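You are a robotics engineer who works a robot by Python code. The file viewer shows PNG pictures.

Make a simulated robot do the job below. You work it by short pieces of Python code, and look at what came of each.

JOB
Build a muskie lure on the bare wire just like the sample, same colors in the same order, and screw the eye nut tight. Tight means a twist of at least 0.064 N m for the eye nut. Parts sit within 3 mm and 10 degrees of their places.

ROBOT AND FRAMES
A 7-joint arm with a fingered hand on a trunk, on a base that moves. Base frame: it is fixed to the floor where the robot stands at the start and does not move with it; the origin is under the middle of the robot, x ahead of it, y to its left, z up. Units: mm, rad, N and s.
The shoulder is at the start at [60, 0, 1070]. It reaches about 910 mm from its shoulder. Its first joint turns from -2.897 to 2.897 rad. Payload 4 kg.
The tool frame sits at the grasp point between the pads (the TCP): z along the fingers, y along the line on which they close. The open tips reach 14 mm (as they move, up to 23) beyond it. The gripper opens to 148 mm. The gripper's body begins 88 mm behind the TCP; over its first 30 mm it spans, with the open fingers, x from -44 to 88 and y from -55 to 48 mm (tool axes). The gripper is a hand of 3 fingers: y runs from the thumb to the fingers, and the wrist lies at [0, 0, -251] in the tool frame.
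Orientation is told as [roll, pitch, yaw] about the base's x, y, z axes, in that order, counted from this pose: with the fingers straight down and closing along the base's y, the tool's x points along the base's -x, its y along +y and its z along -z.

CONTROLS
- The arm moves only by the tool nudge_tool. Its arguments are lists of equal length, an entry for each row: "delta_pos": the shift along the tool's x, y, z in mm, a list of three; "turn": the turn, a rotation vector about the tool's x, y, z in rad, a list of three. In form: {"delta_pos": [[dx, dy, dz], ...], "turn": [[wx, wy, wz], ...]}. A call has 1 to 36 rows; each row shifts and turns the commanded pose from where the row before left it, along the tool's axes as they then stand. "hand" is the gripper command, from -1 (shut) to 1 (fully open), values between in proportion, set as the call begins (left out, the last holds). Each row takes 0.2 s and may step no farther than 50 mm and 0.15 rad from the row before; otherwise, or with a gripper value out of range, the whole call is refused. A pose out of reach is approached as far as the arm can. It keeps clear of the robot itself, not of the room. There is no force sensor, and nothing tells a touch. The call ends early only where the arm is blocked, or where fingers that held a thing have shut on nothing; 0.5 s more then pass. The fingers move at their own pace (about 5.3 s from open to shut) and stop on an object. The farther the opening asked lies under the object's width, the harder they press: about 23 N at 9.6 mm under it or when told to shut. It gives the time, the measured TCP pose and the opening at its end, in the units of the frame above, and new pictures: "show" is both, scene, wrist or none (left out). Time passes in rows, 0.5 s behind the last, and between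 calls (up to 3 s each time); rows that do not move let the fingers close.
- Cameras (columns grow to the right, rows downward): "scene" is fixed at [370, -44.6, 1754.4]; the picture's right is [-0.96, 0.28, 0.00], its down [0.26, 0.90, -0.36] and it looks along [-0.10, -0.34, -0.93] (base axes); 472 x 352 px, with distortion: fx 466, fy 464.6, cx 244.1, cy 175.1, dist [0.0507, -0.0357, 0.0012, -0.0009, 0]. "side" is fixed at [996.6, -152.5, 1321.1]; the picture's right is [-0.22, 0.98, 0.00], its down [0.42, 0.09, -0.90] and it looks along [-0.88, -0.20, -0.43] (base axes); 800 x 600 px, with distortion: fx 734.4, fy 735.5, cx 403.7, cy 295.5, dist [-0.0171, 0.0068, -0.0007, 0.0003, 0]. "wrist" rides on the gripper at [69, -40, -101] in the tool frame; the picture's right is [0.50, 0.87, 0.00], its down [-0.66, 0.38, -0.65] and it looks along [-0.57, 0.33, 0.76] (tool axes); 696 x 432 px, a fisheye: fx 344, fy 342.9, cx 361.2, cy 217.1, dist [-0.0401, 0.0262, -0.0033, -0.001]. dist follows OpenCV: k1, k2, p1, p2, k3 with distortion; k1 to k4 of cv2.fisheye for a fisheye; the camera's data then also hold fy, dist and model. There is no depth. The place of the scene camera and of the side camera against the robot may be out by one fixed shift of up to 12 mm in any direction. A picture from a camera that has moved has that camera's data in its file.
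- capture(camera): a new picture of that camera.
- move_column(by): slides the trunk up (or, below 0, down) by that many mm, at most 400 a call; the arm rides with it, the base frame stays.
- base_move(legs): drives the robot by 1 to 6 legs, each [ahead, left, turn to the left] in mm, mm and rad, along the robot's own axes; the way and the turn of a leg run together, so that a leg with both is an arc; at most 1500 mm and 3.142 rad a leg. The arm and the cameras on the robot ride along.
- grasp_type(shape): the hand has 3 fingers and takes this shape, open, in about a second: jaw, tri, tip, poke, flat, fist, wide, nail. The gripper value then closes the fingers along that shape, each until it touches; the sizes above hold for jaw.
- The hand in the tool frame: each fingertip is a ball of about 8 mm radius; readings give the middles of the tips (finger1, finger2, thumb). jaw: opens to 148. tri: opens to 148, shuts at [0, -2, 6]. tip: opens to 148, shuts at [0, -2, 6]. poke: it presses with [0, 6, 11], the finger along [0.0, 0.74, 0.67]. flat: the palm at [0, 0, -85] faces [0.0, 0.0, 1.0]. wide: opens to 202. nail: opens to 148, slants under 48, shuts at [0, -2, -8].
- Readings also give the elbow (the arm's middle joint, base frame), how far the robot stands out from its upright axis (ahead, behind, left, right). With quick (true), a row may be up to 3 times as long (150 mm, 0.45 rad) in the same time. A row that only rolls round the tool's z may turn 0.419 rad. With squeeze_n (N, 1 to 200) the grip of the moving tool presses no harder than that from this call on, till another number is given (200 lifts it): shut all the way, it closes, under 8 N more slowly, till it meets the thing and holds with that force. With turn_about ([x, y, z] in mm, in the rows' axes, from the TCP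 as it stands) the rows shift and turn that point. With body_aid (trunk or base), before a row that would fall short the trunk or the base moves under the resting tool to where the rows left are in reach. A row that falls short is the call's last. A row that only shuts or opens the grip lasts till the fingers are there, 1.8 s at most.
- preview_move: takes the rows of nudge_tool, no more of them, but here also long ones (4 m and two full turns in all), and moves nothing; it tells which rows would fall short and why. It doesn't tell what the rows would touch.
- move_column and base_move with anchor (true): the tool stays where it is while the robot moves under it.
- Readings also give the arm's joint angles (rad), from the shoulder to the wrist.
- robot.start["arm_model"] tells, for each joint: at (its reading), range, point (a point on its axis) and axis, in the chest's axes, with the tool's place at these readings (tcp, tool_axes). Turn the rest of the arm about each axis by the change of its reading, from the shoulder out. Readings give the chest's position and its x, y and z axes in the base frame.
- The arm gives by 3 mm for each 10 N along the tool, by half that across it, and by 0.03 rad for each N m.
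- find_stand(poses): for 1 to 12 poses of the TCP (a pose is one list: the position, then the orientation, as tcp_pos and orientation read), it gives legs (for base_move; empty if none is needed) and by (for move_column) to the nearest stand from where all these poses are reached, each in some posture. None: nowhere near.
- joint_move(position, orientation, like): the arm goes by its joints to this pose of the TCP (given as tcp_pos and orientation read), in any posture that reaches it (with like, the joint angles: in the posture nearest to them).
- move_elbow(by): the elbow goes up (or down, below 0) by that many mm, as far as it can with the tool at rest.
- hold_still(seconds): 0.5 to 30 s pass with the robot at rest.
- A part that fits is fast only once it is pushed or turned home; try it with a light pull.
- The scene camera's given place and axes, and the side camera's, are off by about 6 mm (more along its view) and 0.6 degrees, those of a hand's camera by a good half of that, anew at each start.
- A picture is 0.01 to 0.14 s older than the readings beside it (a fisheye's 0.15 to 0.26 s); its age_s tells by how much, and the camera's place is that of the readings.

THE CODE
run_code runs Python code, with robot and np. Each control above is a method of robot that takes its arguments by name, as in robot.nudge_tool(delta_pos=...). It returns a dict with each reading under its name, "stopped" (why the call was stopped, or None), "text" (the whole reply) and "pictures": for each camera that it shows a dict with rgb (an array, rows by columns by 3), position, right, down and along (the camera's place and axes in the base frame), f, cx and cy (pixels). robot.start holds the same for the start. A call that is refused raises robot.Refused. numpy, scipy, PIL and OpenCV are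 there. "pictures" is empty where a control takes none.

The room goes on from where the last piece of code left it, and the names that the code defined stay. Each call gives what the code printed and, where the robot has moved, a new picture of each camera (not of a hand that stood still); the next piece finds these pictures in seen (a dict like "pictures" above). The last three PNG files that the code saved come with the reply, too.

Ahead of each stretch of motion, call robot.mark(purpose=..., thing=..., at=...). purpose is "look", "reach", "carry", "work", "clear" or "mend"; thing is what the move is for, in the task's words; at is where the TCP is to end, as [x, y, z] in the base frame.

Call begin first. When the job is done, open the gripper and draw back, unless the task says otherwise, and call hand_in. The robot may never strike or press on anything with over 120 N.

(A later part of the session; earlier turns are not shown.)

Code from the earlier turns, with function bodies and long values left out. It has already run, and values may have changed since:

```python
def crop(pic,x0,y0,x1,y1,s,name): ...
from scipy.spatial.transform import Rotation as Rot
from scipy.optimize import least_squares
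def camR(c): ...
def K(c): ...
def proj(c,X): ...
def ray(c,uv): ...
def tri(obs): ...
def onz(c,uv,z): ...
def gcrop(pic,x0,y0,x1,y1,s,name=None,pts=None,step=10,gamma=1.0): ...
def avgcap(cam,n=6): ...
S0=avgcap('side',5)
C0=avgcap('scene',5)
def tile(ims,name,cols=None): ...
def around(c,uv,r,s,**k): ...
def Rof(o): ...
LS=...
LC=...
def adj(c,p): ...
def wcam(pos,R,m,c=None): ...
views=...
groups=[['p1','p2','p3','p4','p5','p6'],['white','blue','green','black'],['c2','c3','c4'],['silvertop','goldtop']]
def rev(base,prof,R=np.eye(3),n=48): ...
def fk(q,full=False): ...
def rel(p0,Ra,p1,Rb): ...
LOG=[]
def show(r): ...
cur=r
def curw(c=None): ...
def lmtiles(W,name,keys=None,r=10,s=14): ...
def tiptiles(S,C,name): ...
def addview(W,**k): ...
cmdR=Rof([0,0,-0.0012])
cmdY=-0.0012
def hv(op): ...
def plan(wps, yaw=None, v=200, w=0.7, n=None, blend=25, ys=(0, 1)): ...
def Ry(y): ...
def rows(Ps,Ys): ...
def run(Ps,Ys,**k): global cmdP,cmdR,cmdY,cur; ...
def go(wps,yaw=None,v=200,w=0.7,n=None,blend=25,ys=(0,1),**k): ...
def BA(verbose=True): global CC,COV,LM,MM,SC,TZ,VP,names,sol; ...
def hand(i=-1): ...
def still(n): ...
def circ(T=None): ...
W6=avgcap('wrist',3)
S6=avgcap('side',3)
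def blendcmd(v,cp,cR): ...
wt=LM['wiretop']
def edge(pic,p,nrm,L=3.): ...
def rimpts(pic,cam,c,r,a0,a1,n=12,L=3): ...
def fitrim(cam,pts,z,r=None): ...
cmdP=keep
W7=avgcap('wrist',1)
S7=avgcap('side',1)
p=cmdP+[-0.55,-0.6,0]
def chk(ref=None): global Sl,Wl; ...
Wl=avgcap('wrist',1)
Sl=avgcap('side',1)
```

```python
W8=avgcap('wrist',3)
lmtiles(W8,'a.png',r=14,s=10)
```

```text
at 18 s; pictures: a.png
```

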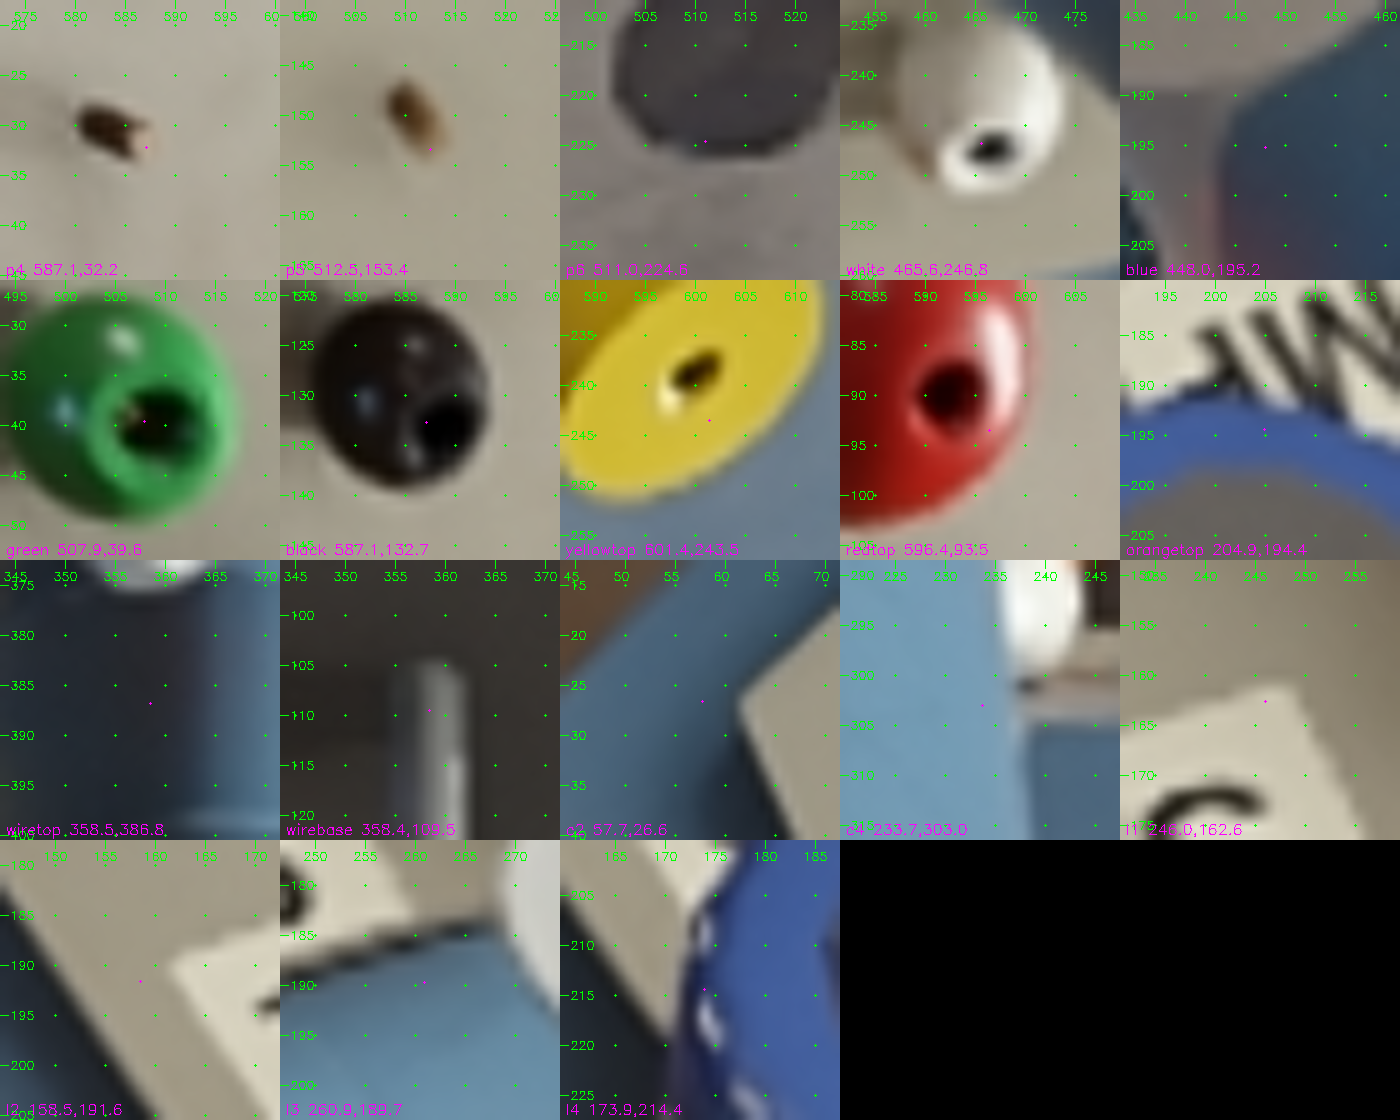

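```python
def estpose(L):
    p,R=fk(L['joint angles']); A=np.array(L['chest axes']).T; p=A@p+L['chest position']+np.array([0.2,0.65,0.3])
    ps=[np.array(L['tcp_pos']),p]
    return np.mean(ps,0),Rof(L['orientation'])
for L in LOG:
    p,R=fk(L['joint angles']); A=np.array(L['chest axes']).T; p=A@p+L['chest position']
    if 'cmd' in L: print('fk-cmd',p-L['cmd'][0],'read-cmd',np.array(L['tcp_pos'])-L['cmd'][0],'fkrot',Rot.from_matrix(A@R@L['cmd'][1].T).as_rotvec()*1e3,'readrot',Rot.from_matrix(Rof(L['orientation'])@L['cmd'][1].T).as_rotvec()*1e3)
addview({'p4':(584.2,30.8),'p5':(511.1,150.2),'white':(465,242.6),'green':(505.3,38.1),'black':(584.4,129.6),'yellowtop':(599.5,239.3),'redtop':(593.2,90.3),'wiretop':(358.1,372.3),'wirebase':(358.5,107),'c2':(61,26.7),'l1':(248.5,160.7),'l2':(160.8,189.7)})
for v in views: v['sp']=.8
src=None
def BA(verbose=True):
    global SC,CC,MM,LM,VP,sol,names,TZ,COV
    cnt={}
    for D in [LS,LC]+[v['W'] for v in views]:
        for k in D: cnt[k]=cnt.get(k,0)+1
    names=[k for k in cnt if cnt[k]>=2]
    X0=[]
    for k in names:
        ob=[]
        if k in LS: ob.append((SC,LS[k]))
        if k in LC: ob.append((CC,LC[k]))
        for v in views:
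            if k in v['W']: ob.append((wcam(v['pos'],v['R'],MM),v['W'][k]))
        X0.append(LM[k] if k in LM else tri(ob)[0])
    nv=len(views); ix={k:i for i,k in enumerate(names)}
    def un(x): return x[:6],x[6:12],x[12:18],x[18],x[19:19+6*nv].reshape(nv,6),x[19+6*nv:].reshape(-1,3)
    def res(x,lab=False):
        s,c,m,tz,vp,X=un(x); r=[];L=[]
        sc=adj(S0,s);cc=adj(C0,c)
        def add(l,v): 
            r.append(np.ravel(v)); L.append((l,v))
        add('ps',s/[10,10,10,.01,.01,.01]); add('pc',c/[10,10,10,.01,.01,.01]); add('pm',m/[4,4,4,.006,.006,.006]); add('tz',[tz/1])
        for cam,D,sg,l in[(sc,LS,.25,'S'),(cc,LC,.25,'C')]:
            ks=[k for k in D if k in ix]; add((l,ks),(proj(cam,X[[ix[k] for k in ks]])-np.array([D[k] for k in ks]))/sg)
        for n,(v,p) in enumerate(zip(views,vp)):
            sp=v.get('sp',.9); add('pv',p/[sp,sp,sp,.003,.003,.004])
            pos=v['pos']+p[:3];R=Rot.from_rotvec(p[3:]).as_matrix()@v['R']; wc=wcam(pos,R,m)
            ks=[k for k in v['W'] if k in ix]
            if ks: add((f'W{n}',ks),(proj(wc,X[[ix[k] for k in ks]])-np.array([v['W'][k] for k in ks]))/.35)
            T=pos+(v['tips']+[0,0,tz])@R.T
            for key,cam,sg in[('tS',sc,.8),('tC',cc,.7),('tW',wc,2)]:
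                if v.get(key): ks=list(v[key]); add((key+str(n),ks),(proj(cam,T[ks])-np.array([v[key][k] for k in ks]))/sg)
        for g in groups:
            z=X[[ix[k] for k in g if k in ix],2]; add('g',(z-z.mean())/.15)
        add('vert',(X[ix['wiretop'],:2]-X[ix['wirebase'],:2])/.3)
        return L if lab else np.concatenate(r)
    x0=np.r_[sol.x[:19],np.ravel(VP)[:6*nv],np.zeros(6*max(0,nv-len(VP))),np.ravel(X0)]
    xs=np.r_[np.tile([1,1,1,.002,.002,.002],3),1,np.tile([1,1,1,.002,.002,.002],nv),np.ones(3*len(names))]
    sol=least_squares(res,x0,x_scale=xs,loss='soft_l1',f_scale=2.5,max_nfev=25,ftol=1e-5)
    s,c,MM,TZ,VP,X=un(sol.x); SC=adj(S0,s);CC=adj(C0,c);LM=dict(zip(names,X))
    COV=np.linalg.inv(sol.jac.T@sol.jac); sd=un(np.sqrt(np.diag(COV)))
    print('cost',2*sol.cost,len(sol.fun)-len(x0)); print('side',s[:3],s[3:]*1e3,'scene',c[:3],c[3:]*1e3,'\nmount',MM[:3],MM[3:]*1e3,'sd',sd[2][:3],'tz',TZ)
    for p in (VP if verbose is True else VP[-1:]): print(' view',p[:3],p[3:]*1e3)
    for k,d in zip(names,sd[5]):
        if verbose is True or (verbose and k in verbose): print(k,LM[k],d)
    for l,v in res(sol.x,True):
        if isinstance(l,tuple):
            for k,e in zip(l[1],v):
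                if np.abs(e).max()>2.8: print('  outlier',l[0],k,e)
LS['wiretop']=(313.0,235.0)
BA()
hp,hR=hand(); print(hp,Rot.from_matrix(hR@cmdR.T).as_rotvec()*1e3,'wire in tool',hR.T@(LM['wiretop']-hp),hR.T@(LM['wirebase']-hp))
```

```text
fk-cmd [-0.19 -1.45 -0.56] read-cmd [ 0.5 -0.1 -0.2] fkrot [-0.33 -1.11 -4.4 ] readrot [ 0.68 -1.88 -3.27]
fk-cmd [-0.12 -1.07  0.1 ] read-cmd [0.5 0.4 0.5] fkrot [4.5  2.31 3.79] readrot [5.44 2.1  4.34]
fk-cmd [-1.06 -0.02  0.29] read-cmd [-1.1  1.   1.6] fkrot [4.67 2.11 3.94] readrot [4.28 1.29 5.33]
fk-cmd [-0.51 -1.68  0.04] read-cmd [ 0.6 -0.9  0.3] fkrot [1.51 0.87 3.23] readrot [4.28 1.28 4.33]
fk-cmd [-0.04 -0.8  -0.36] read-cmd [ 1.48  0.15 -0.4 ] fkrot [ 4.82  2.58 -1.63] readrot [ 4.96  3.93 -1.26]
fk-cmd [-0.24 -1.17  1.76] read-cmd [-0.12 -0.45  2.9 ] fkrot [ 3.16  1.64 -2.45] readrot [ 3.76  1.36 -2.27]
fk-cmd [-0.68 -0.33  0.33] read-cmd [-0.87 -0.35  0.7 ] fkrot [ 5.73  2.47 -2.38] readrot [ 4.36  2.64 -2.27]
fk-cmd [ 0.47 -1.05  0.58] read-cmd [ 0.53 -1.15 -0.5 ] fkrot [ 4.6   0.33 -2.94] readrot [ 4.36  2.64 -2.27]
fk-cmd [-0.21  0.06 -0.82] read-cmd [ 1.23  1.05 -1.6 ] fkrot [ 6.9   6.15 -0.63] readrot [ 5.56  5.21 -1.26]
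cost 182.44491814488822 227
side [-6.47 -5.61 -5.06] [ 2.48 -4.64 -1.01] scene [-15.73  -6.79  -0.18] [12.71  7.69 -7.08] 
mount [ 4.97 -4.67 -2.89] [-4.24 -1.37  0.32] sd [0.39 0.42 1.05] tz 0.11991672192983525
 view [ 0.44 -0.01 -0.13] [1.52 2.01 1.26]
 view [ 0.28 -0.27 -0.98] [2.66 1.98 0.66]
 view [ 0.36  1.18 -0.32] [-0.66  8.61  6.21]
 view [0.11 0.14 0.23] [ 0.3   0.02 -0.27]
 view [-0.76 -0.88 -0.67] [-5.44 -3.05 -5.59]
 view [-0.34  0.01  3.82] [-0.64 -1.15 -2.89]
p1 [ 266.64 -332.96  875.48] [0.57 0.51 1.14]
p2 [ 301.84 -256.29  875.48] [0.65 0.58 1.14]
p3 [ 337.69 -179.15  875.48] [0.76 0.68 1.14]
p4 [ 428.41 -210.22  875.58] [0.75 0.7  1.15]
p5 [ 484.64 -313.6   875.53] [0.71 0.68 1.14]
p6 [ 556.64 -347.36  875.52] [0.8  0.78 1.15]
white [ 547.58 -395.58  879.52] [0.77 0.75 1.15]
blue [ 482.93 -377.86  879.56] [0.69 0.66 1.15]
green [ 399.01 -273.08  879.59] [0.64 0.61 1.14]
black [ 505.26 -245.76  879.55] [0.8  0.75 1.15]
yellowtop [ 577.67 -279.67  932.17] [0.87 0.83 1.15]
redtop [ 461.73 -233.66  898.79] [0.75 0.71 1.15]
orangetop [ 345.21 -514.03  900.66] [0.52 0.54 1.13]
silvertop [ 245.54 -402.32  884.46] [0.54 0.48 1.13]
goldtop [ 256.21 -286.84  884.54] [0.6  0.54 1.13]
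wiretop [ 375.53 -382.85 1067.48] [0.54 0.52 1.09]
wirebase [ 375.49 -383.11  892.08] [0.53 0.52 1.14]
c2 [ 140.31 -509.91  871.56] [0.53 0.52 1.14]
c3 [ 321.08 -122.66  871.53] [0.84 0.74 1.14]
c4 [ 465.91 -660.4   871.52] [0.81 0.84 1.14]
l1 [ 356.38 -484.63  872.74] [0.52 0.52 1.14]
l2 [ 313.86 -575.33  872.83] [0.56 0.62 1.15]
l3 [ 382.2  -496.1   872.77] [0.6  0.59 1.15]
l4 [ 340.04 -587.52  872.8 ] [0.62 0.68 1.15]
  outlier W1 wirebase [2.97 1.74]
  outlier tS4 0 [-3.06 -0.47]
[ 376.86 -380.99 1000.22] [ 4.92  4.05 -4.14] wire in tool [ -0.89  -2.02 -67.26] [ -2.18  -1.78 108.14]
at 18 s; pictures: none, as the robot has not moved
```

```python
wt=LM['wiretop']
def zside(v,xy=None):
    xy=wt[:2] if xy is None else xy
    zs=np.arange(860,1250,.05); q=proj(SC,np.c_[np.full(len(zs),xy[0]),np.full(len(zs),xy[1]),zs]); return zs[np.abs(q[:,1]-v).argmin()]
print(zside(172.7),zside(208),zside(211),zside(289.7))
S8=avgcap('side',2)
tile([gcrop(S6,285,160,335,215,12,step=5),gcrop(S8,292,275,342,330,12,step=5),gcrop(S0,250,350,400,450,4),gcrop(S8,250,350,400,450,4)],'a.png',2)
print(W8['position'], cmdR.T@(W8['position']-cmdP), Rof(LOG[5]['orientation']).T@(W6['position']-LOG[5]['cmd'][0]))
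```

```text
1127.6999999997565 1094.099999999787 1091.1999999997897 1010.4999999998631
[ 317.9 -331.6 1098.7] [  67.27  -37.31 -100.7 ] [ 68.2  -37.51 -98.32]
at 18 s; pictures: a.png
```

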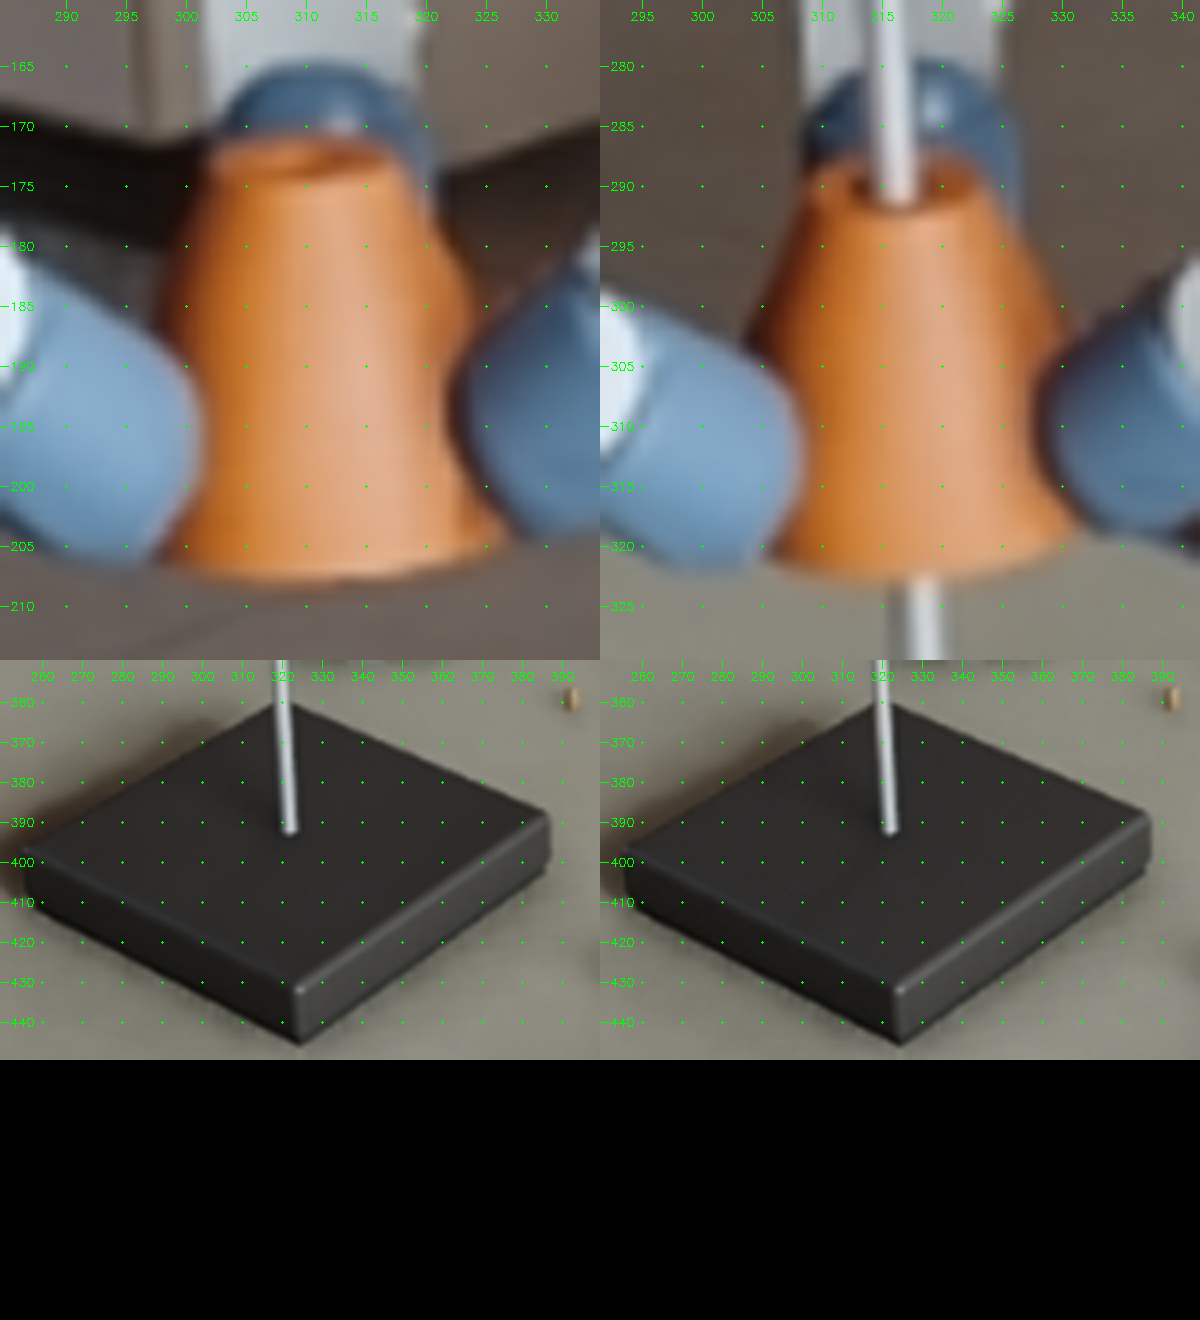

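```python
views[2]['sp']=2; views[3]['sp']=1.; views[4]['sp']=1.5; views[5]['sp']=1.; views[5]['pos']=views[5]['pos']+[0,0,3.8]
def go(wps,yaw=None,v=200,w=0.7,n=None,blend=25,ys=(0,1),pre=0,post=1,**k):
    Ps,Ys=plan(wps,yaw,v,w,n,blend,ys)
    Ps=[cmdP]*pre+list(Ps)+[Ps[-1]]*post; Ys=[cmdY]*pre+list(Ys)+[Ys[-1]]*post
    return run(Ps,Ys,**k)
robot.mark(purpose='clear',thing='orange cone',at=[376,-382,998])
run(*still(2),hand=hv(38))
Sl=avgcap('side',1); gcrop(Sl,250,190,385,420,4,'b.png')
b=LM['white']
robot.mark(purpose='reach',thing='white bead',at=[547.5,-395.5,887.5])
go([[cmdP[0],cmdP[1],1108],[470,-390,1108],[b[0],b[1],960],[b[0],b[1],905]],v=200,blend=[25,50,25],hand=hv(30))
W9=avgcap('wrist',2); S9=avgcap('side',1)
lmtiles(W9,'a.png',r=22,s=8)
```

```text
t 19.7 tcp [377.3, -381.0, 996.8] ori [0.002, 0.005, -1.225] open 37.9 stopped None
  tips [[23.0, 12.5, 6.4], [-23.2, 14.6, 6.4], [0.5, -26.4, 6.6]] q [-0.208, 0.44, -0.956, 1.812, 0.403, 1.105, -1.239] chest [-49.8, -160.6, 1069.9] base [-52.5, -161.2, -0.005]
  cmd [ 375.97 -382.05  998.  ] err [ 1.33  1.05 -1.2 ] rot err mrad [ 5.38 -0.18 -3.27]
t 22.7 tcp [548.8, -394.5, 903.5] ori [-0.001, 0.0, -1.219] open 29.0 stopped None
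  tips [[20.2, 11.3, 6.3], [-19.6, 11.5, 5.6], [-0.2, -23.3, 6.3]] q [0.023, 0.991, -0.773, 1.155, 0.665, 1.239, -1.117] chest [-47.4, -159.8, 1071.1] base [-52.5, -161.2, -0.005]
  cmd [ 547.58 -395.58  905.  ] err [ 1.22  1.08 -1.5 ] rot err mrad [-0.34  0.94  2.73]
at 23 s; pictures: scene, wrist, side, b.png, a.png
```

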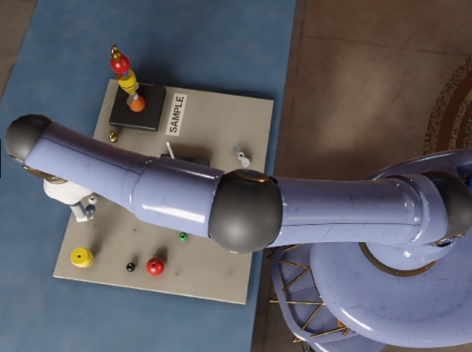

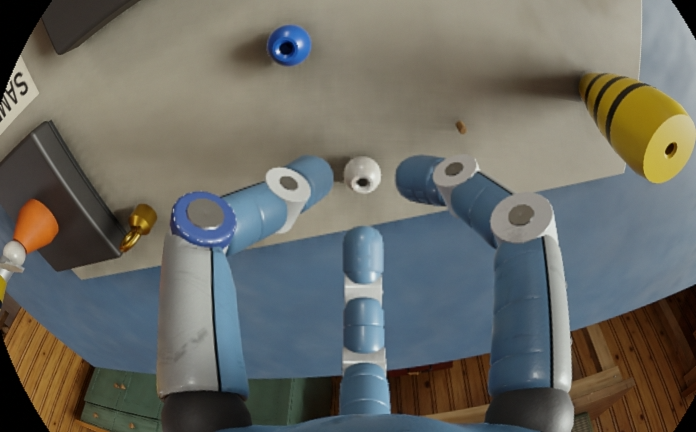

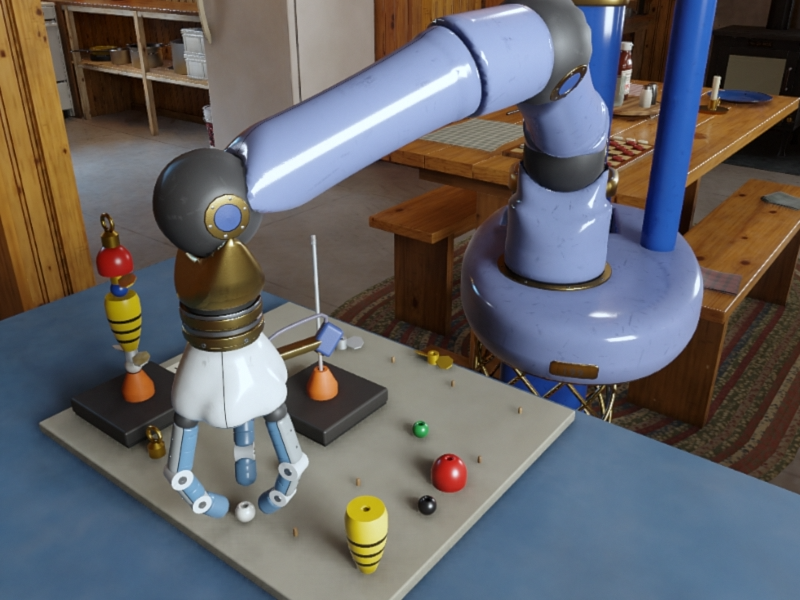

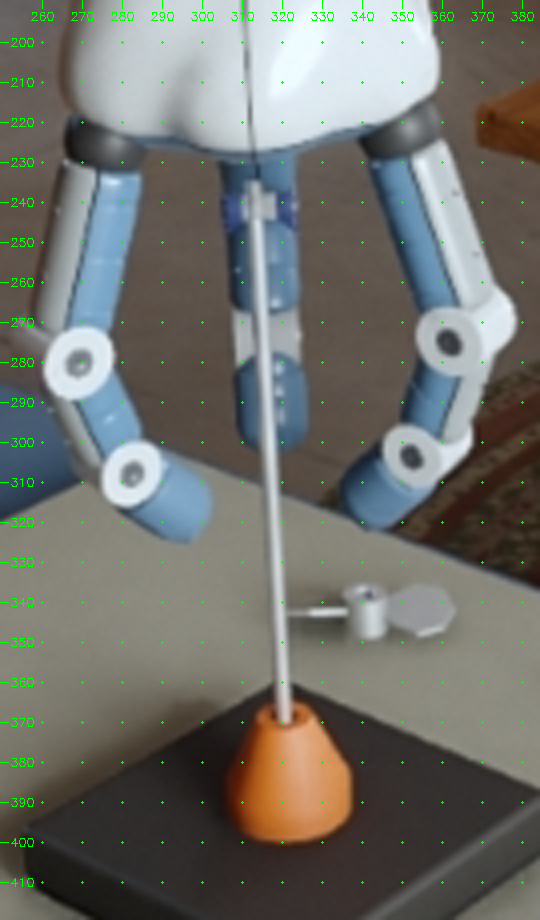

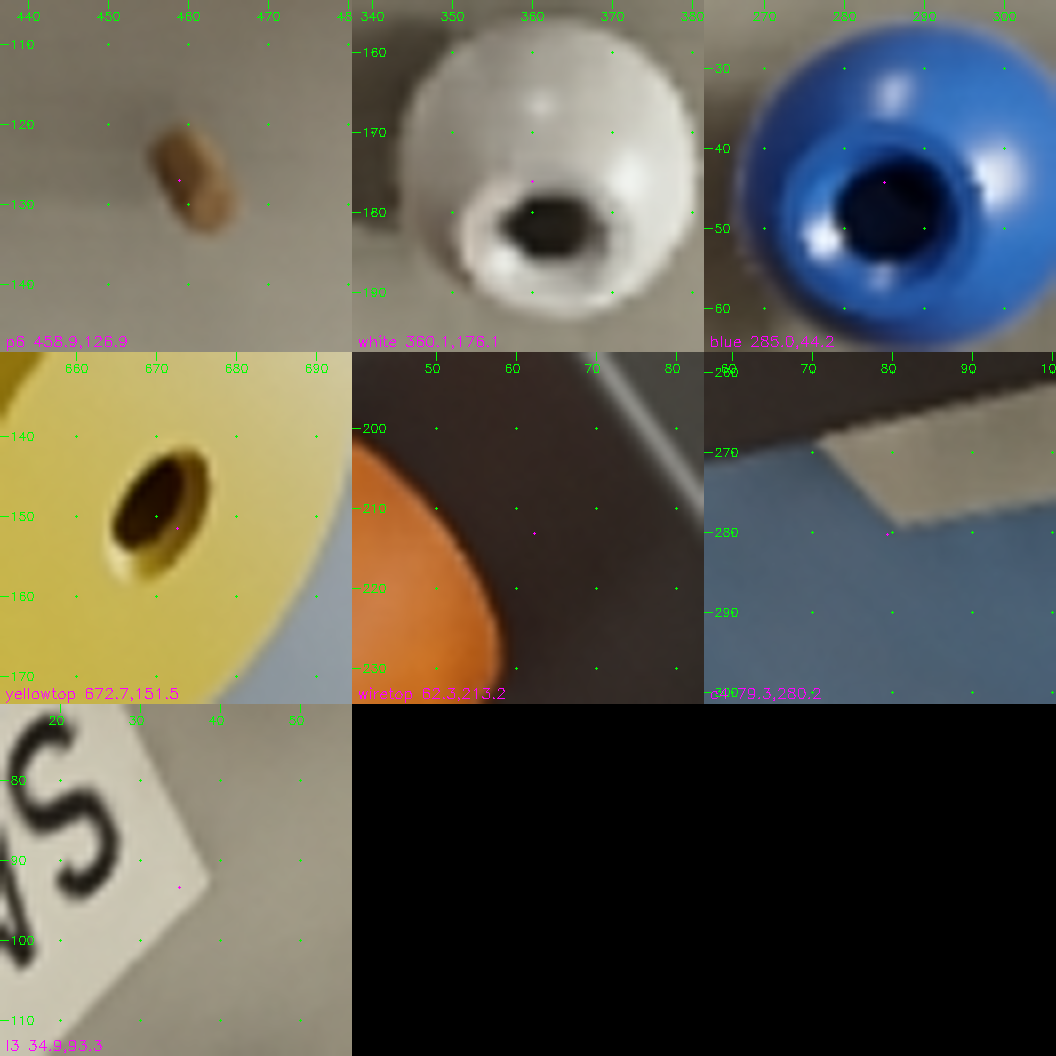

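```python
def sphfit(pic,cam,X,r=8.1,L=4,a0=0,a1=350,n=36,it=2,angs=None):
    o=cam['position']; d=np.array(X)-o; D=np.linalg.norm(d); d=d/D; al=np.arcsin(r/D)
    for i in range(it):
        e1=np.cross(cam['down'],d);e1/=np.linalg.norm(e1);e2=np.cross(d,e1); a=np.radians(np.linspace(a0,a1,n) if angs is None else angs)
        f=lambda al:proj(cam,o+100*(np.cos(al)*d+np.sin(al)*(np.cos(a)[:,None]*e1+np.sin(a)[:,None]*e2)))
        p=f(al);N=f(al*1.01)-p;N/=np.linalg.norm(N,axis=1)[:,None]
        E=np.array([edge(pic,pp,nn,L if i==0 else 1.5)[0] for pp,nn in zip(p,N)]); Rr=np.array([ray(cam,e)[1] for e in E])
        def g(x):
            dd=d+x[0]*e1+x[1]*e2; dd/=np.linalg.norm(dd); return (np.arccos(np.clip(Rr@dd,-1,1))-x[2])*cam['f']
        s=least_squares(g,[0,0,al],loss='cauchy',f_scale=.4,x_scale=.003); d=d+s.x[0]*e1+s.x[1]*e2; d/=np.linalg.norm(d); al=s.x[2]
    return proj(cam,o+100*d)[0],D*np.sin(al),E
wc=curw()
cw,rw,Ew=sphfit(W9,wc,onz(wc,(362,174.5),879.5)); cb,rb,Eb=sphfit(W9,wc,onz(wc,(288.5,45),879.5)); print(cw,rw,cb,rb)
addview({'p6':(460.6,127.2),'white':tuple(cw),'blue':tuple(cb),'yellowtop':(670.2,149.8),'c4':(80.9,279.9),'l3':(39,92.6)})
BA(['white','blue','wiretop','yellowtop','c4'])
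def rep(k):
    global hp,hR,wc
    hp,hR=hand(); wc=wcam(hp,hR,MM); print('hand',hp,'-cmd',hp-cmdP,'rot',Rot.from_matrix(hR@cmdR.T).as_rotvec()*1e3,'|',k,'-hand',LM[k]-hp,'tool',hR.T@(LM[k]-hp))
rep('white')
T=hp+np.array(cur['fingertips'])@hR.T
tile([gcrop(W9,270,130,460,280,4,pts=np.r_[Ew,proj(wc,T)]),gcrop(S9,185,450,305,540,6,pts=proj(SC,T))],'a.png')
```

```text
[361.96 174.49] 8.351299478800913 [289.12  44.98] 8.065142791389016
cost 175.63701832943676 239
side [-5.83 -5.04 -5.  ] [ 2.57 -4.48 -0.64] scene [-15.88  -6.56   0.31] [12.95  7.47 -6.59] 
mount [ 4.88 -4.67 -2.96] [-3.86 -0.6  -0.03] sd [0.37 0.41 1.04] tz 0.13414888917225387
 view [-0.89 -0.13  1.73] [1.92 2.39 0.08]
white [ 547.67 -395.33  879.23] [0.73 0.69 1.15]
blue [ 483.27 -377.65  879.34] [0.65 0.61 1.15]
yellowtop [ 577.93 -279.33  931.94] [0.82 0.76 1.14]
wiretop [ 375.7  -382.69 1067.47] [0.57 0.53 1.1 ]
c4 [ 466.29 -660.33  871.39] [0.77 0.81 1.14]
  outlier W1 wirebase [2.93 1.72]
  outlier tS4 0 [-3.17 -0.45]
hand [ 547.91 -394.63  905.23] -cmd [0.34 0.95 0.23] rot [1.58 3.33 2.81] | white -hand [ -0.24  -0.7  -26.  ] tool [-0.65 -0.4  26.  ]
at 23 s; pictures: a.png
```

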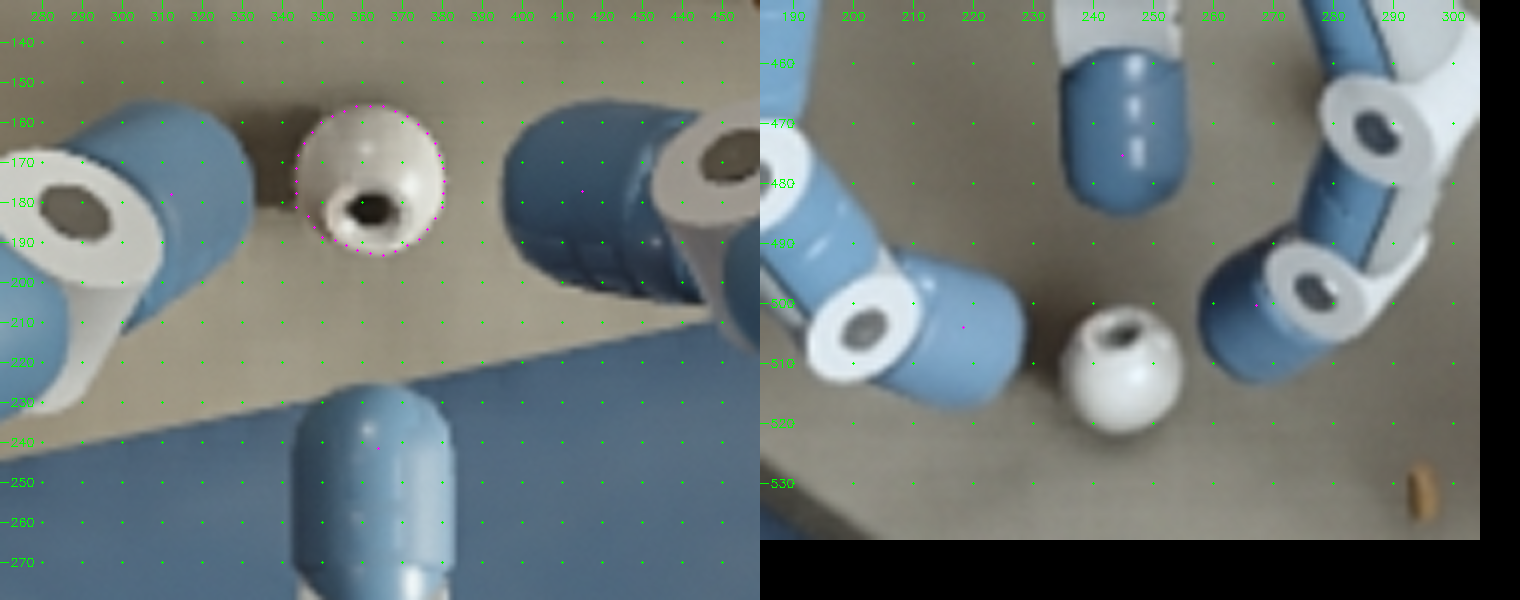

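```python
go([[cmdP[0]-.2,cmdP[1]-.6,886.5]],n=3,post=0,hand=hv(22))
run(*still(1),hand=-1,squeeze_n=7)
print(circ())
W10=avgcap('wrist',2); S10=avgcap('side',1)
tile([gcrop(W10,300,150,430,270,6),gcrop(S10,195,470,295,550,7)],'a.png')
```

```text
t 23.8 tcp [548.2, -396.3, 885.0] ori [-0.001, 0.0, -1.219] open 23.0 stopped None
  tips [[14.4, 8.0, 4.7], [-14.4, 7.2, 5.3], [-0.5, -16.9, 4.7]] q [0.028, 1.012, -0.757, 1.168, 0.674, 1.204, -1.122] chest [-47.5, -159.8, 1071.1] base [-52.5, -161.2, -0.005]
  cmd [ 547.38 -396.18  886.5 ] err [ 0.82 -0.12 -1.5 ] rot err mrad [-0.34  0.94  2.73]
t 24.8 tcp [549.7, -395.7, 887.5] ori [-0.001, 0.0, -1.219] open 11.6 stopped None
  tips [[11.8, 7.6, 6.4], [-12.0, 7.1, 6.2], [0.1, -13.5, 6.0]] q [0.028, 1.012, -0.757, 1.168, 0.672, 1.204, -1.124] chest [-47.7, -159.7, 1071.0] base [-52.5, -161.2, -0.005]
  cmd [ 547.38 -396.18  886.5 ] err [2.32 0.48 1.  ] rot err mrad [-0.34  0.94  2.73]
(array([0.05, 0.32]), np.float64(13.822978142032525))
at 25 s; pictures: scene, wrist, side, a.png
```

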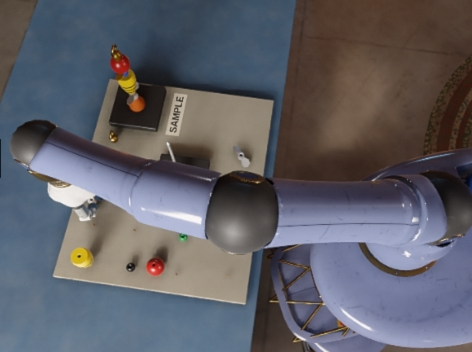

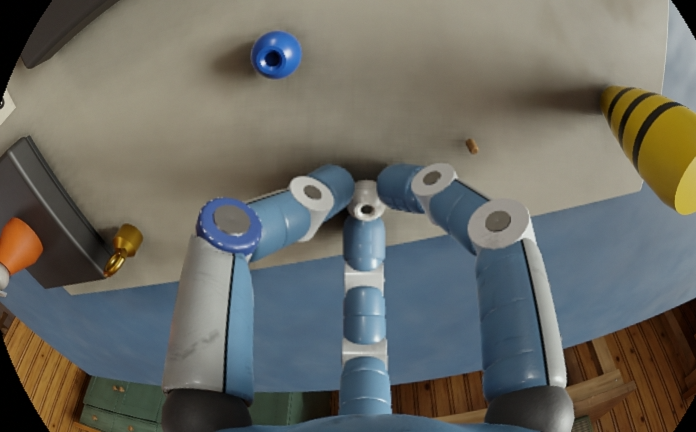

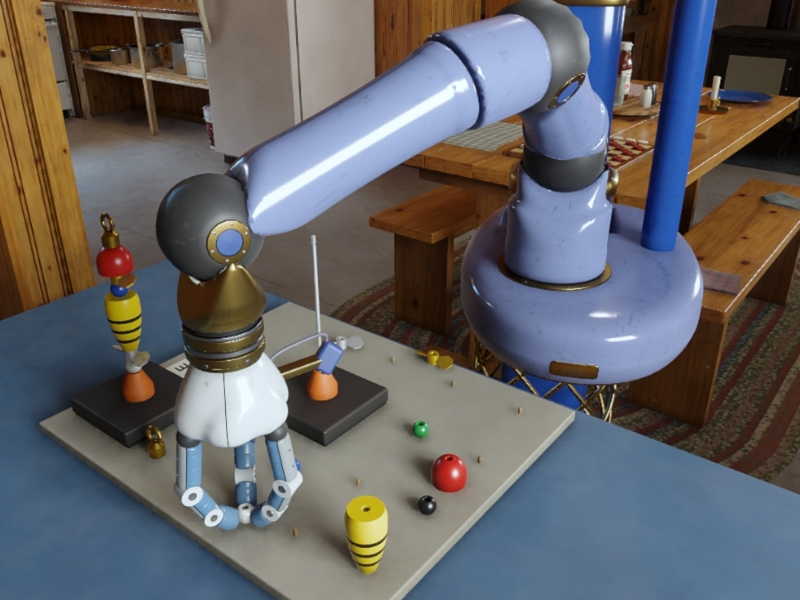

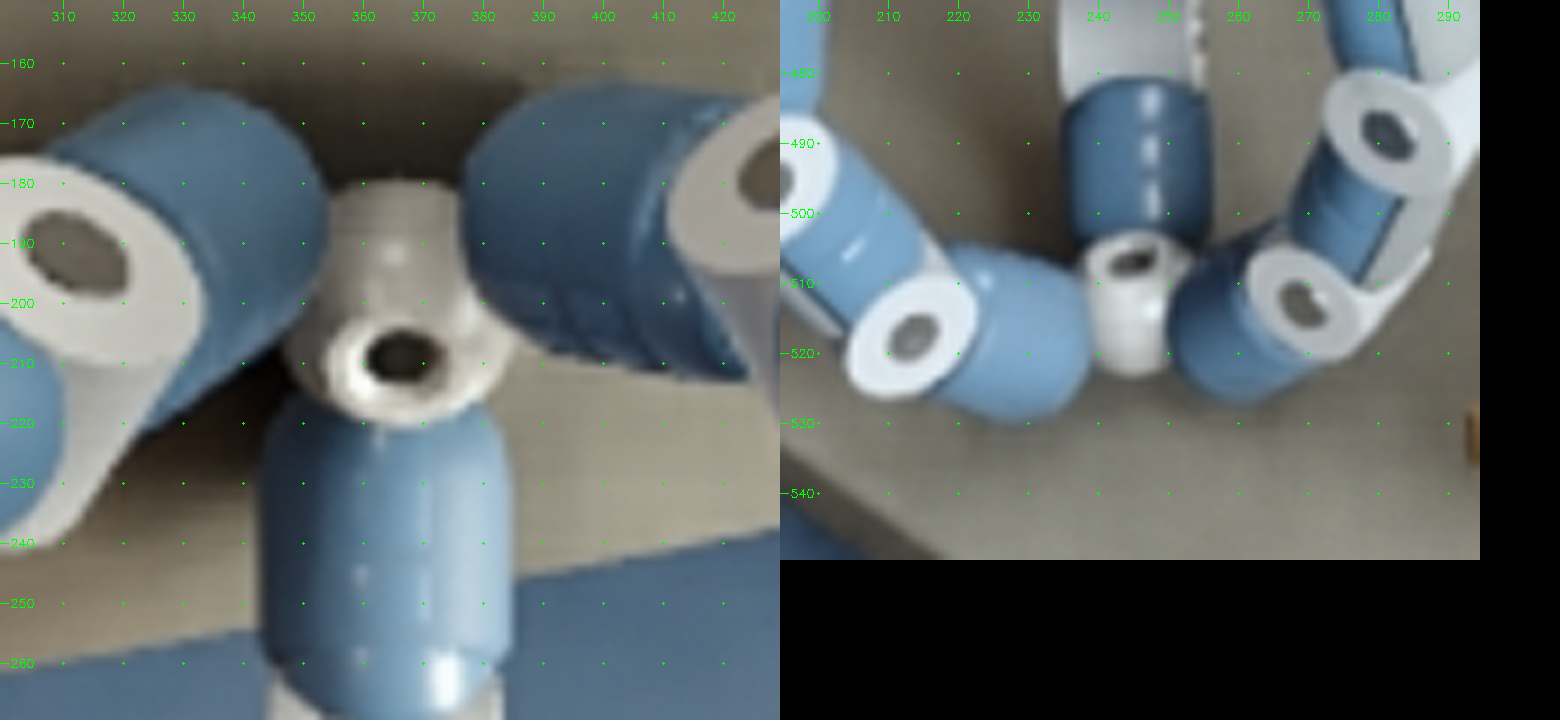

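```python
robot.mark(purpose='carry',thing='white bead',at=[375,-384,1000])
tg=np.array([374.6,-384.0])
go([cmdP+[0,0,70],[450,-388,1118],[tg[0],tg[1],1118],[tg[0],tg[1],1096]],v=170,blend=[35,50,15])
def wireline(pic,vs,u0,hw=9):
    out=[]
    for v in vs:
        a,_=edge(pic,(u0-hw/2,v),(1,0),hw/2-.5); b,_=edge(pic,(u0+hw/2,v),(1,0),hw/2-.5); out.append(((a[0]+b[0])/2,v,b[0]-a[0]))
    return np.array(out)
def chk2(n=2):
    global Wl,Sl
    Wl=avgcap('wrist',n); Sl=avgcap('side',n); wt=LM['wiretop']
    tile([gcrop(Wl,325,140,405,245,9,step=5),gcrop(Sl,290,190,335,250,16,step=5,pts=proj(SC,[wt+[0,0,d] for d in range(-30,40,3)]))],'a.png')
chk2(); lmtiles(Wl,'b.png',r=12,s=11)
```

```text
t 27.8 tcp [374.1, -383.2, 1096.2] ori [-0.001, 0.0, -1.219] open 11.8 stopped None
  tips [[11.8, 7.6, 6.4], [-11.7, 6.6, 4.8], [0.1, -13.5, 6.0]] q [-0.246, 0.33, -1.007, 1.614, 0.283, 1.356, -1.15] chest [-49.5, -160.2, 1070.3] base [-52.5, -161.2, -0.005]
  cmd [ 374.6 -384.  1096. ] err [-0.5  0.8  0.2] rot err mrad [-0.34  0.94  2.73]
at 28 s; pictures: scene, wrist, side, a.png, b.png
```

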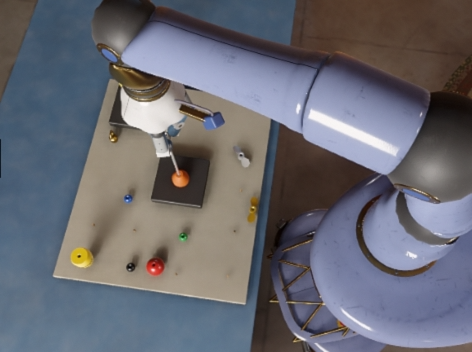

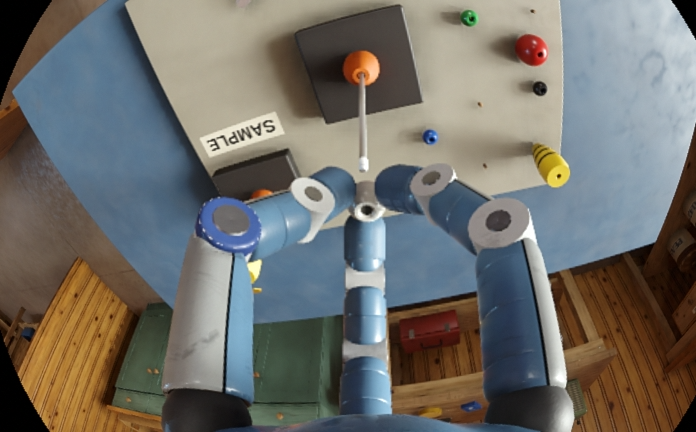

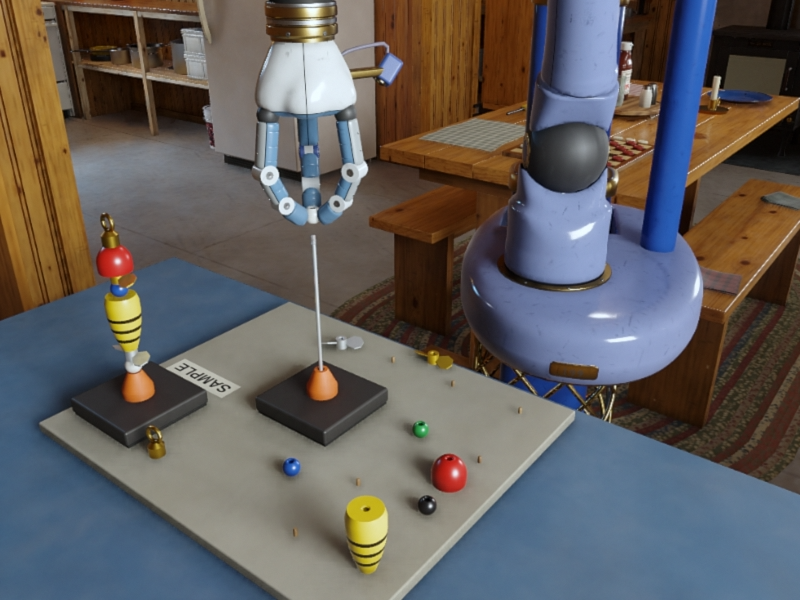

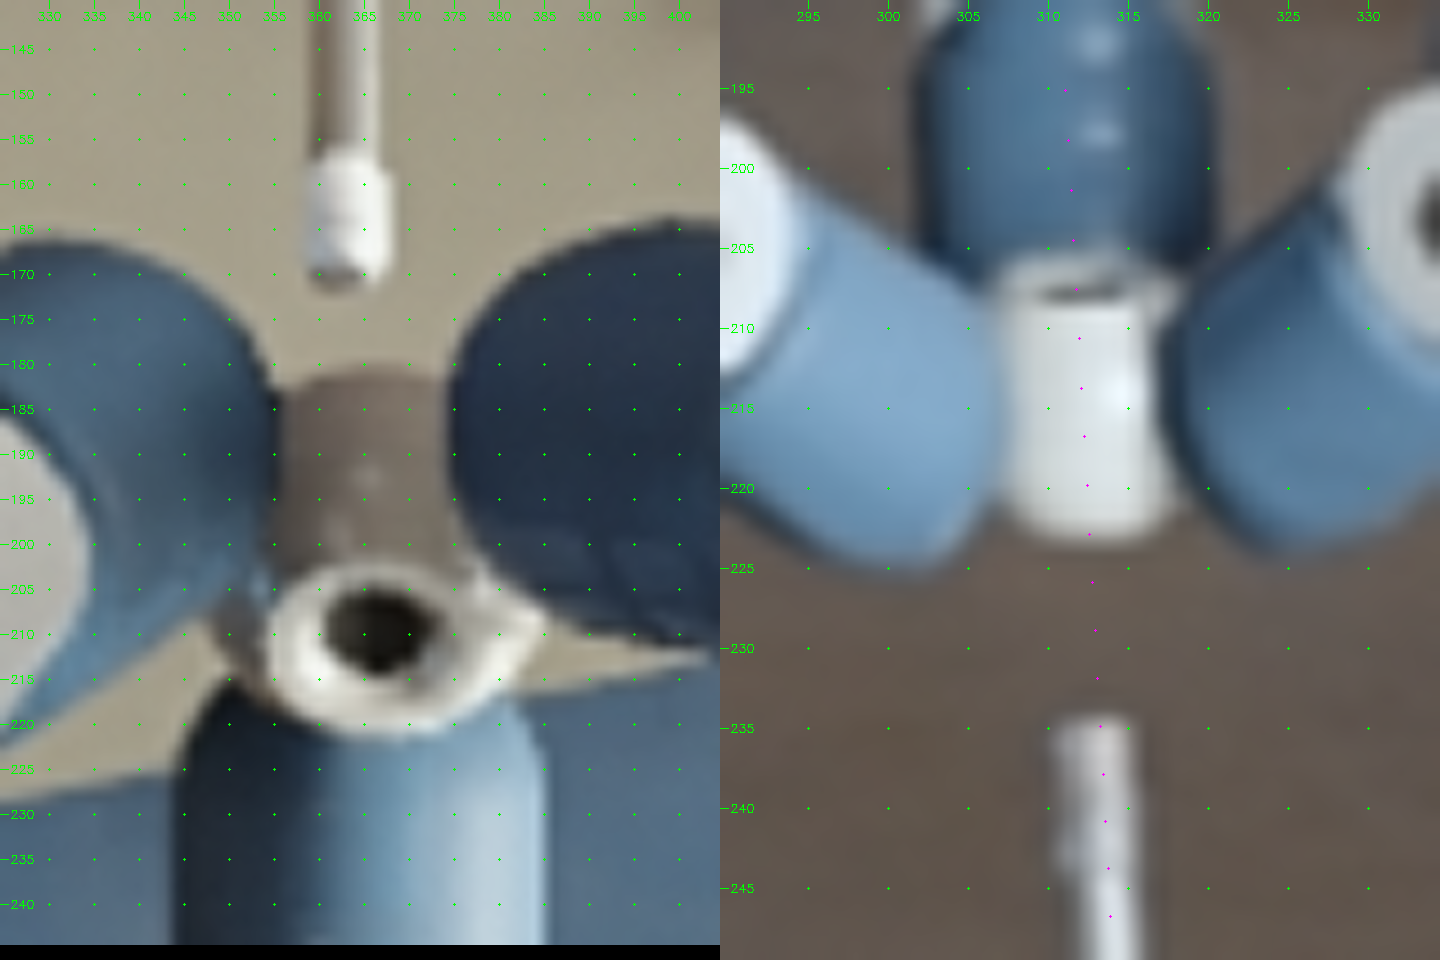

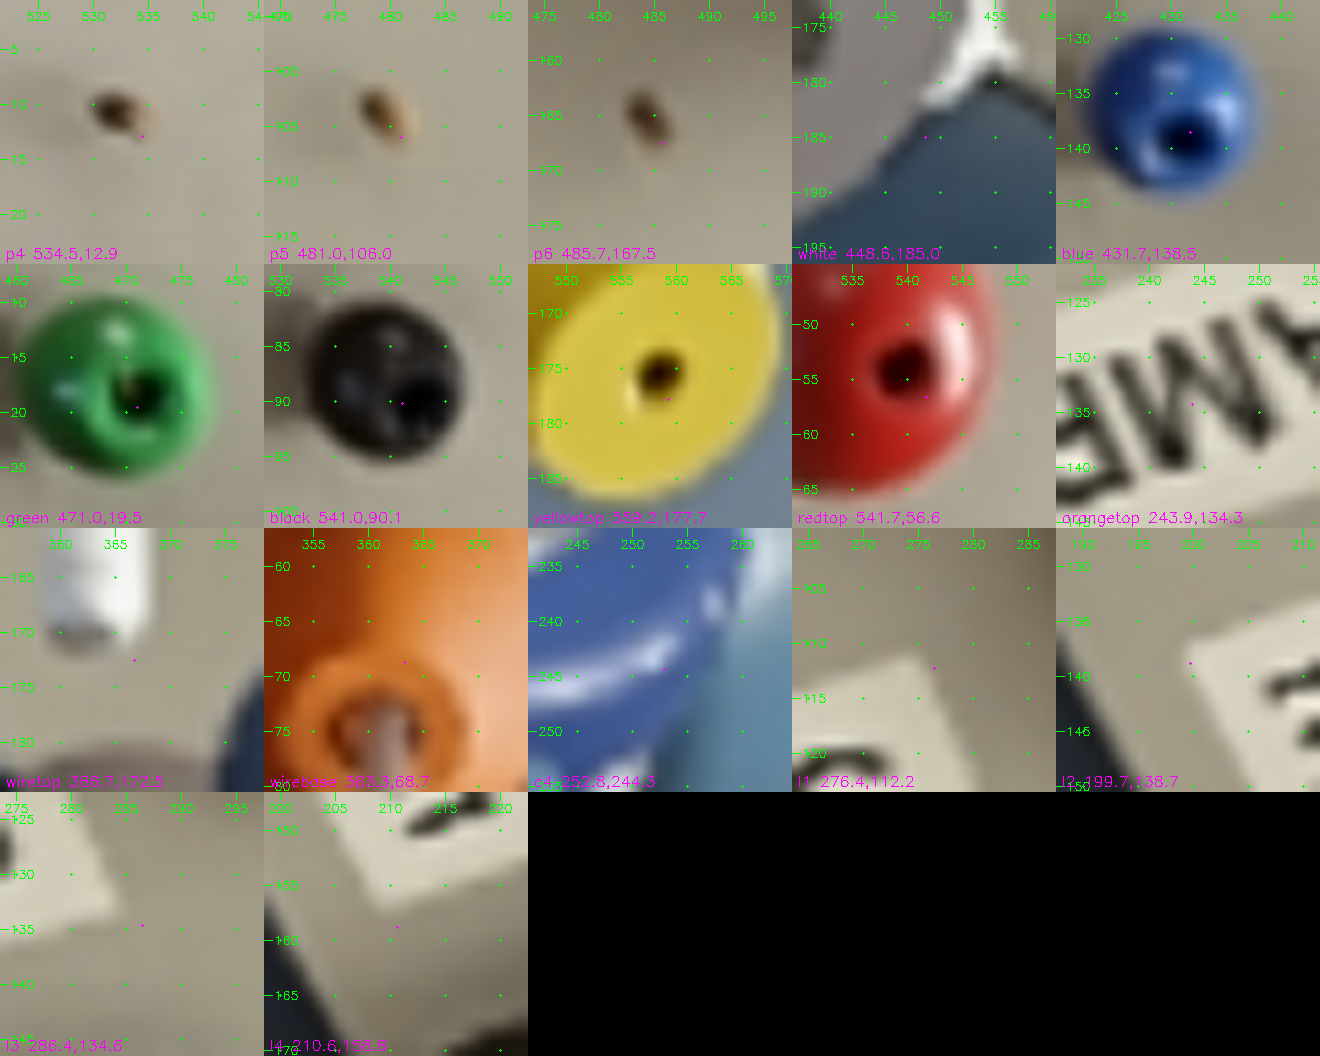

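```python
addview({'p4':(532.5,11.1),'p5':(479.5,104.2),'p6':(484.5,165.4),'blue':(430,136.7),'green':(469,17.8),'black':(539.4,88.1),'yellowtop':(558.2,175.9),'redtop':(540,54.6),'wiretop':(363.1,168.8),'l1':(275,110.6),'l2':(198.8,137.1),'l3':(284.5,133.8),'l4':(209.1,157.4)})
BA(['wiretop']); rep('wiretop'); wt=LM['wiretop']
def lat(uvW,uvS):
    # point from the two sideways measures (height from the side view)
    z=zside(uvS[1]); f=lambda x:[proj(wc,[*x,z])[0,0]-uvW[0],proj(SC,[*x,z])[0,0]-uvS[0]]
    x=least_squares(f,wt[:2]).x; return np.r_[x,z]-wt, onz(wc,uvW,z)-wt
print(lat((366.8,211.6),(312.3,207.2)), proj(SC,wt),proj(wc,wt))
```

```text
cost 188.79992698401122 265
side [-6.65 -5.17 -5.34] [ 2.55 -4.48 -0.54] scene [-16.34  -6.8   -0.37] [12.89  7.39 -6.52] 
mount [ 4.83 -4.66 -2.95] [-4.   -0.41 -0.09] sd [0.37 0.4  1.04] tz 0.12807764245030304
 view [1.61 0.26 0.77] [ 0.03 -0.98 -0.37]
wiretop [ 375.26 -382.76 1067.29] [0.55 0.49 1.09]
  outlier W1 wirebase [2.94 1.69]
  outlier tS4 0 [-3.18 -0.43]
hand [ 375.71 -382.94 1096.97] -cmd [1.11 1.06 0.97] rot [-0.32 -0.04  2.36] | wiretop -hand [ -0.45   0.18 -29.68] tool [ 0.33 -0.36 29.68]
(array([ 0.88,  0.86, 27.36]), array([ 3.02, -0.89, 27.36])) [[313.25 234.87]] [[363.17 168.85]]
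at 28 s; pictures: none, as the robot has not moved
```

```python
p=cmdP+[-0.8,-0.95,0]
run([[p[0],p[1],z] for z in (1092,1087,1084,1082,1080,1078,1078)],[cmdY]*7)
def chk3(n=1):
    global Wl,Sl
    Wl=avgcap('wrist',n); Sl=avgcap('side',n); wt=LM['wiretop']
    tile([gcrop(Wl,325,140,405,245,8,step=5),gcrop(Sl,290,205,335,265,14,step=5,pts=proj(SC,[wt+[0,0,d] for d in range(-30,40,3)]))],'a.png')
chk3()
```

```text
t 29.5 tcp [374.5, -384.9, 1077.4] ori [-0.001, 0.0, -1.219] open 11.1 stopped None
  tips [[11.8, 7.6, 6.4], [-11.7, 6.8, 5.9], [0.1, -13.5, 6.0]] q [-0.255, 0.353, -1.023, 1.66, 0.309, 1.306, -1.175] chest [-49.5, -160.2, 1070.8] base [-52.5, -161.2, -0.005]
  cmd [ 373.8  -384.95 1078.  ] err [ 0.7   0.05 -0.6 ] rot err mrad [-0.34  0.94  2.73]
at 29 s; pictures: scene, wrist, side, a.png
```

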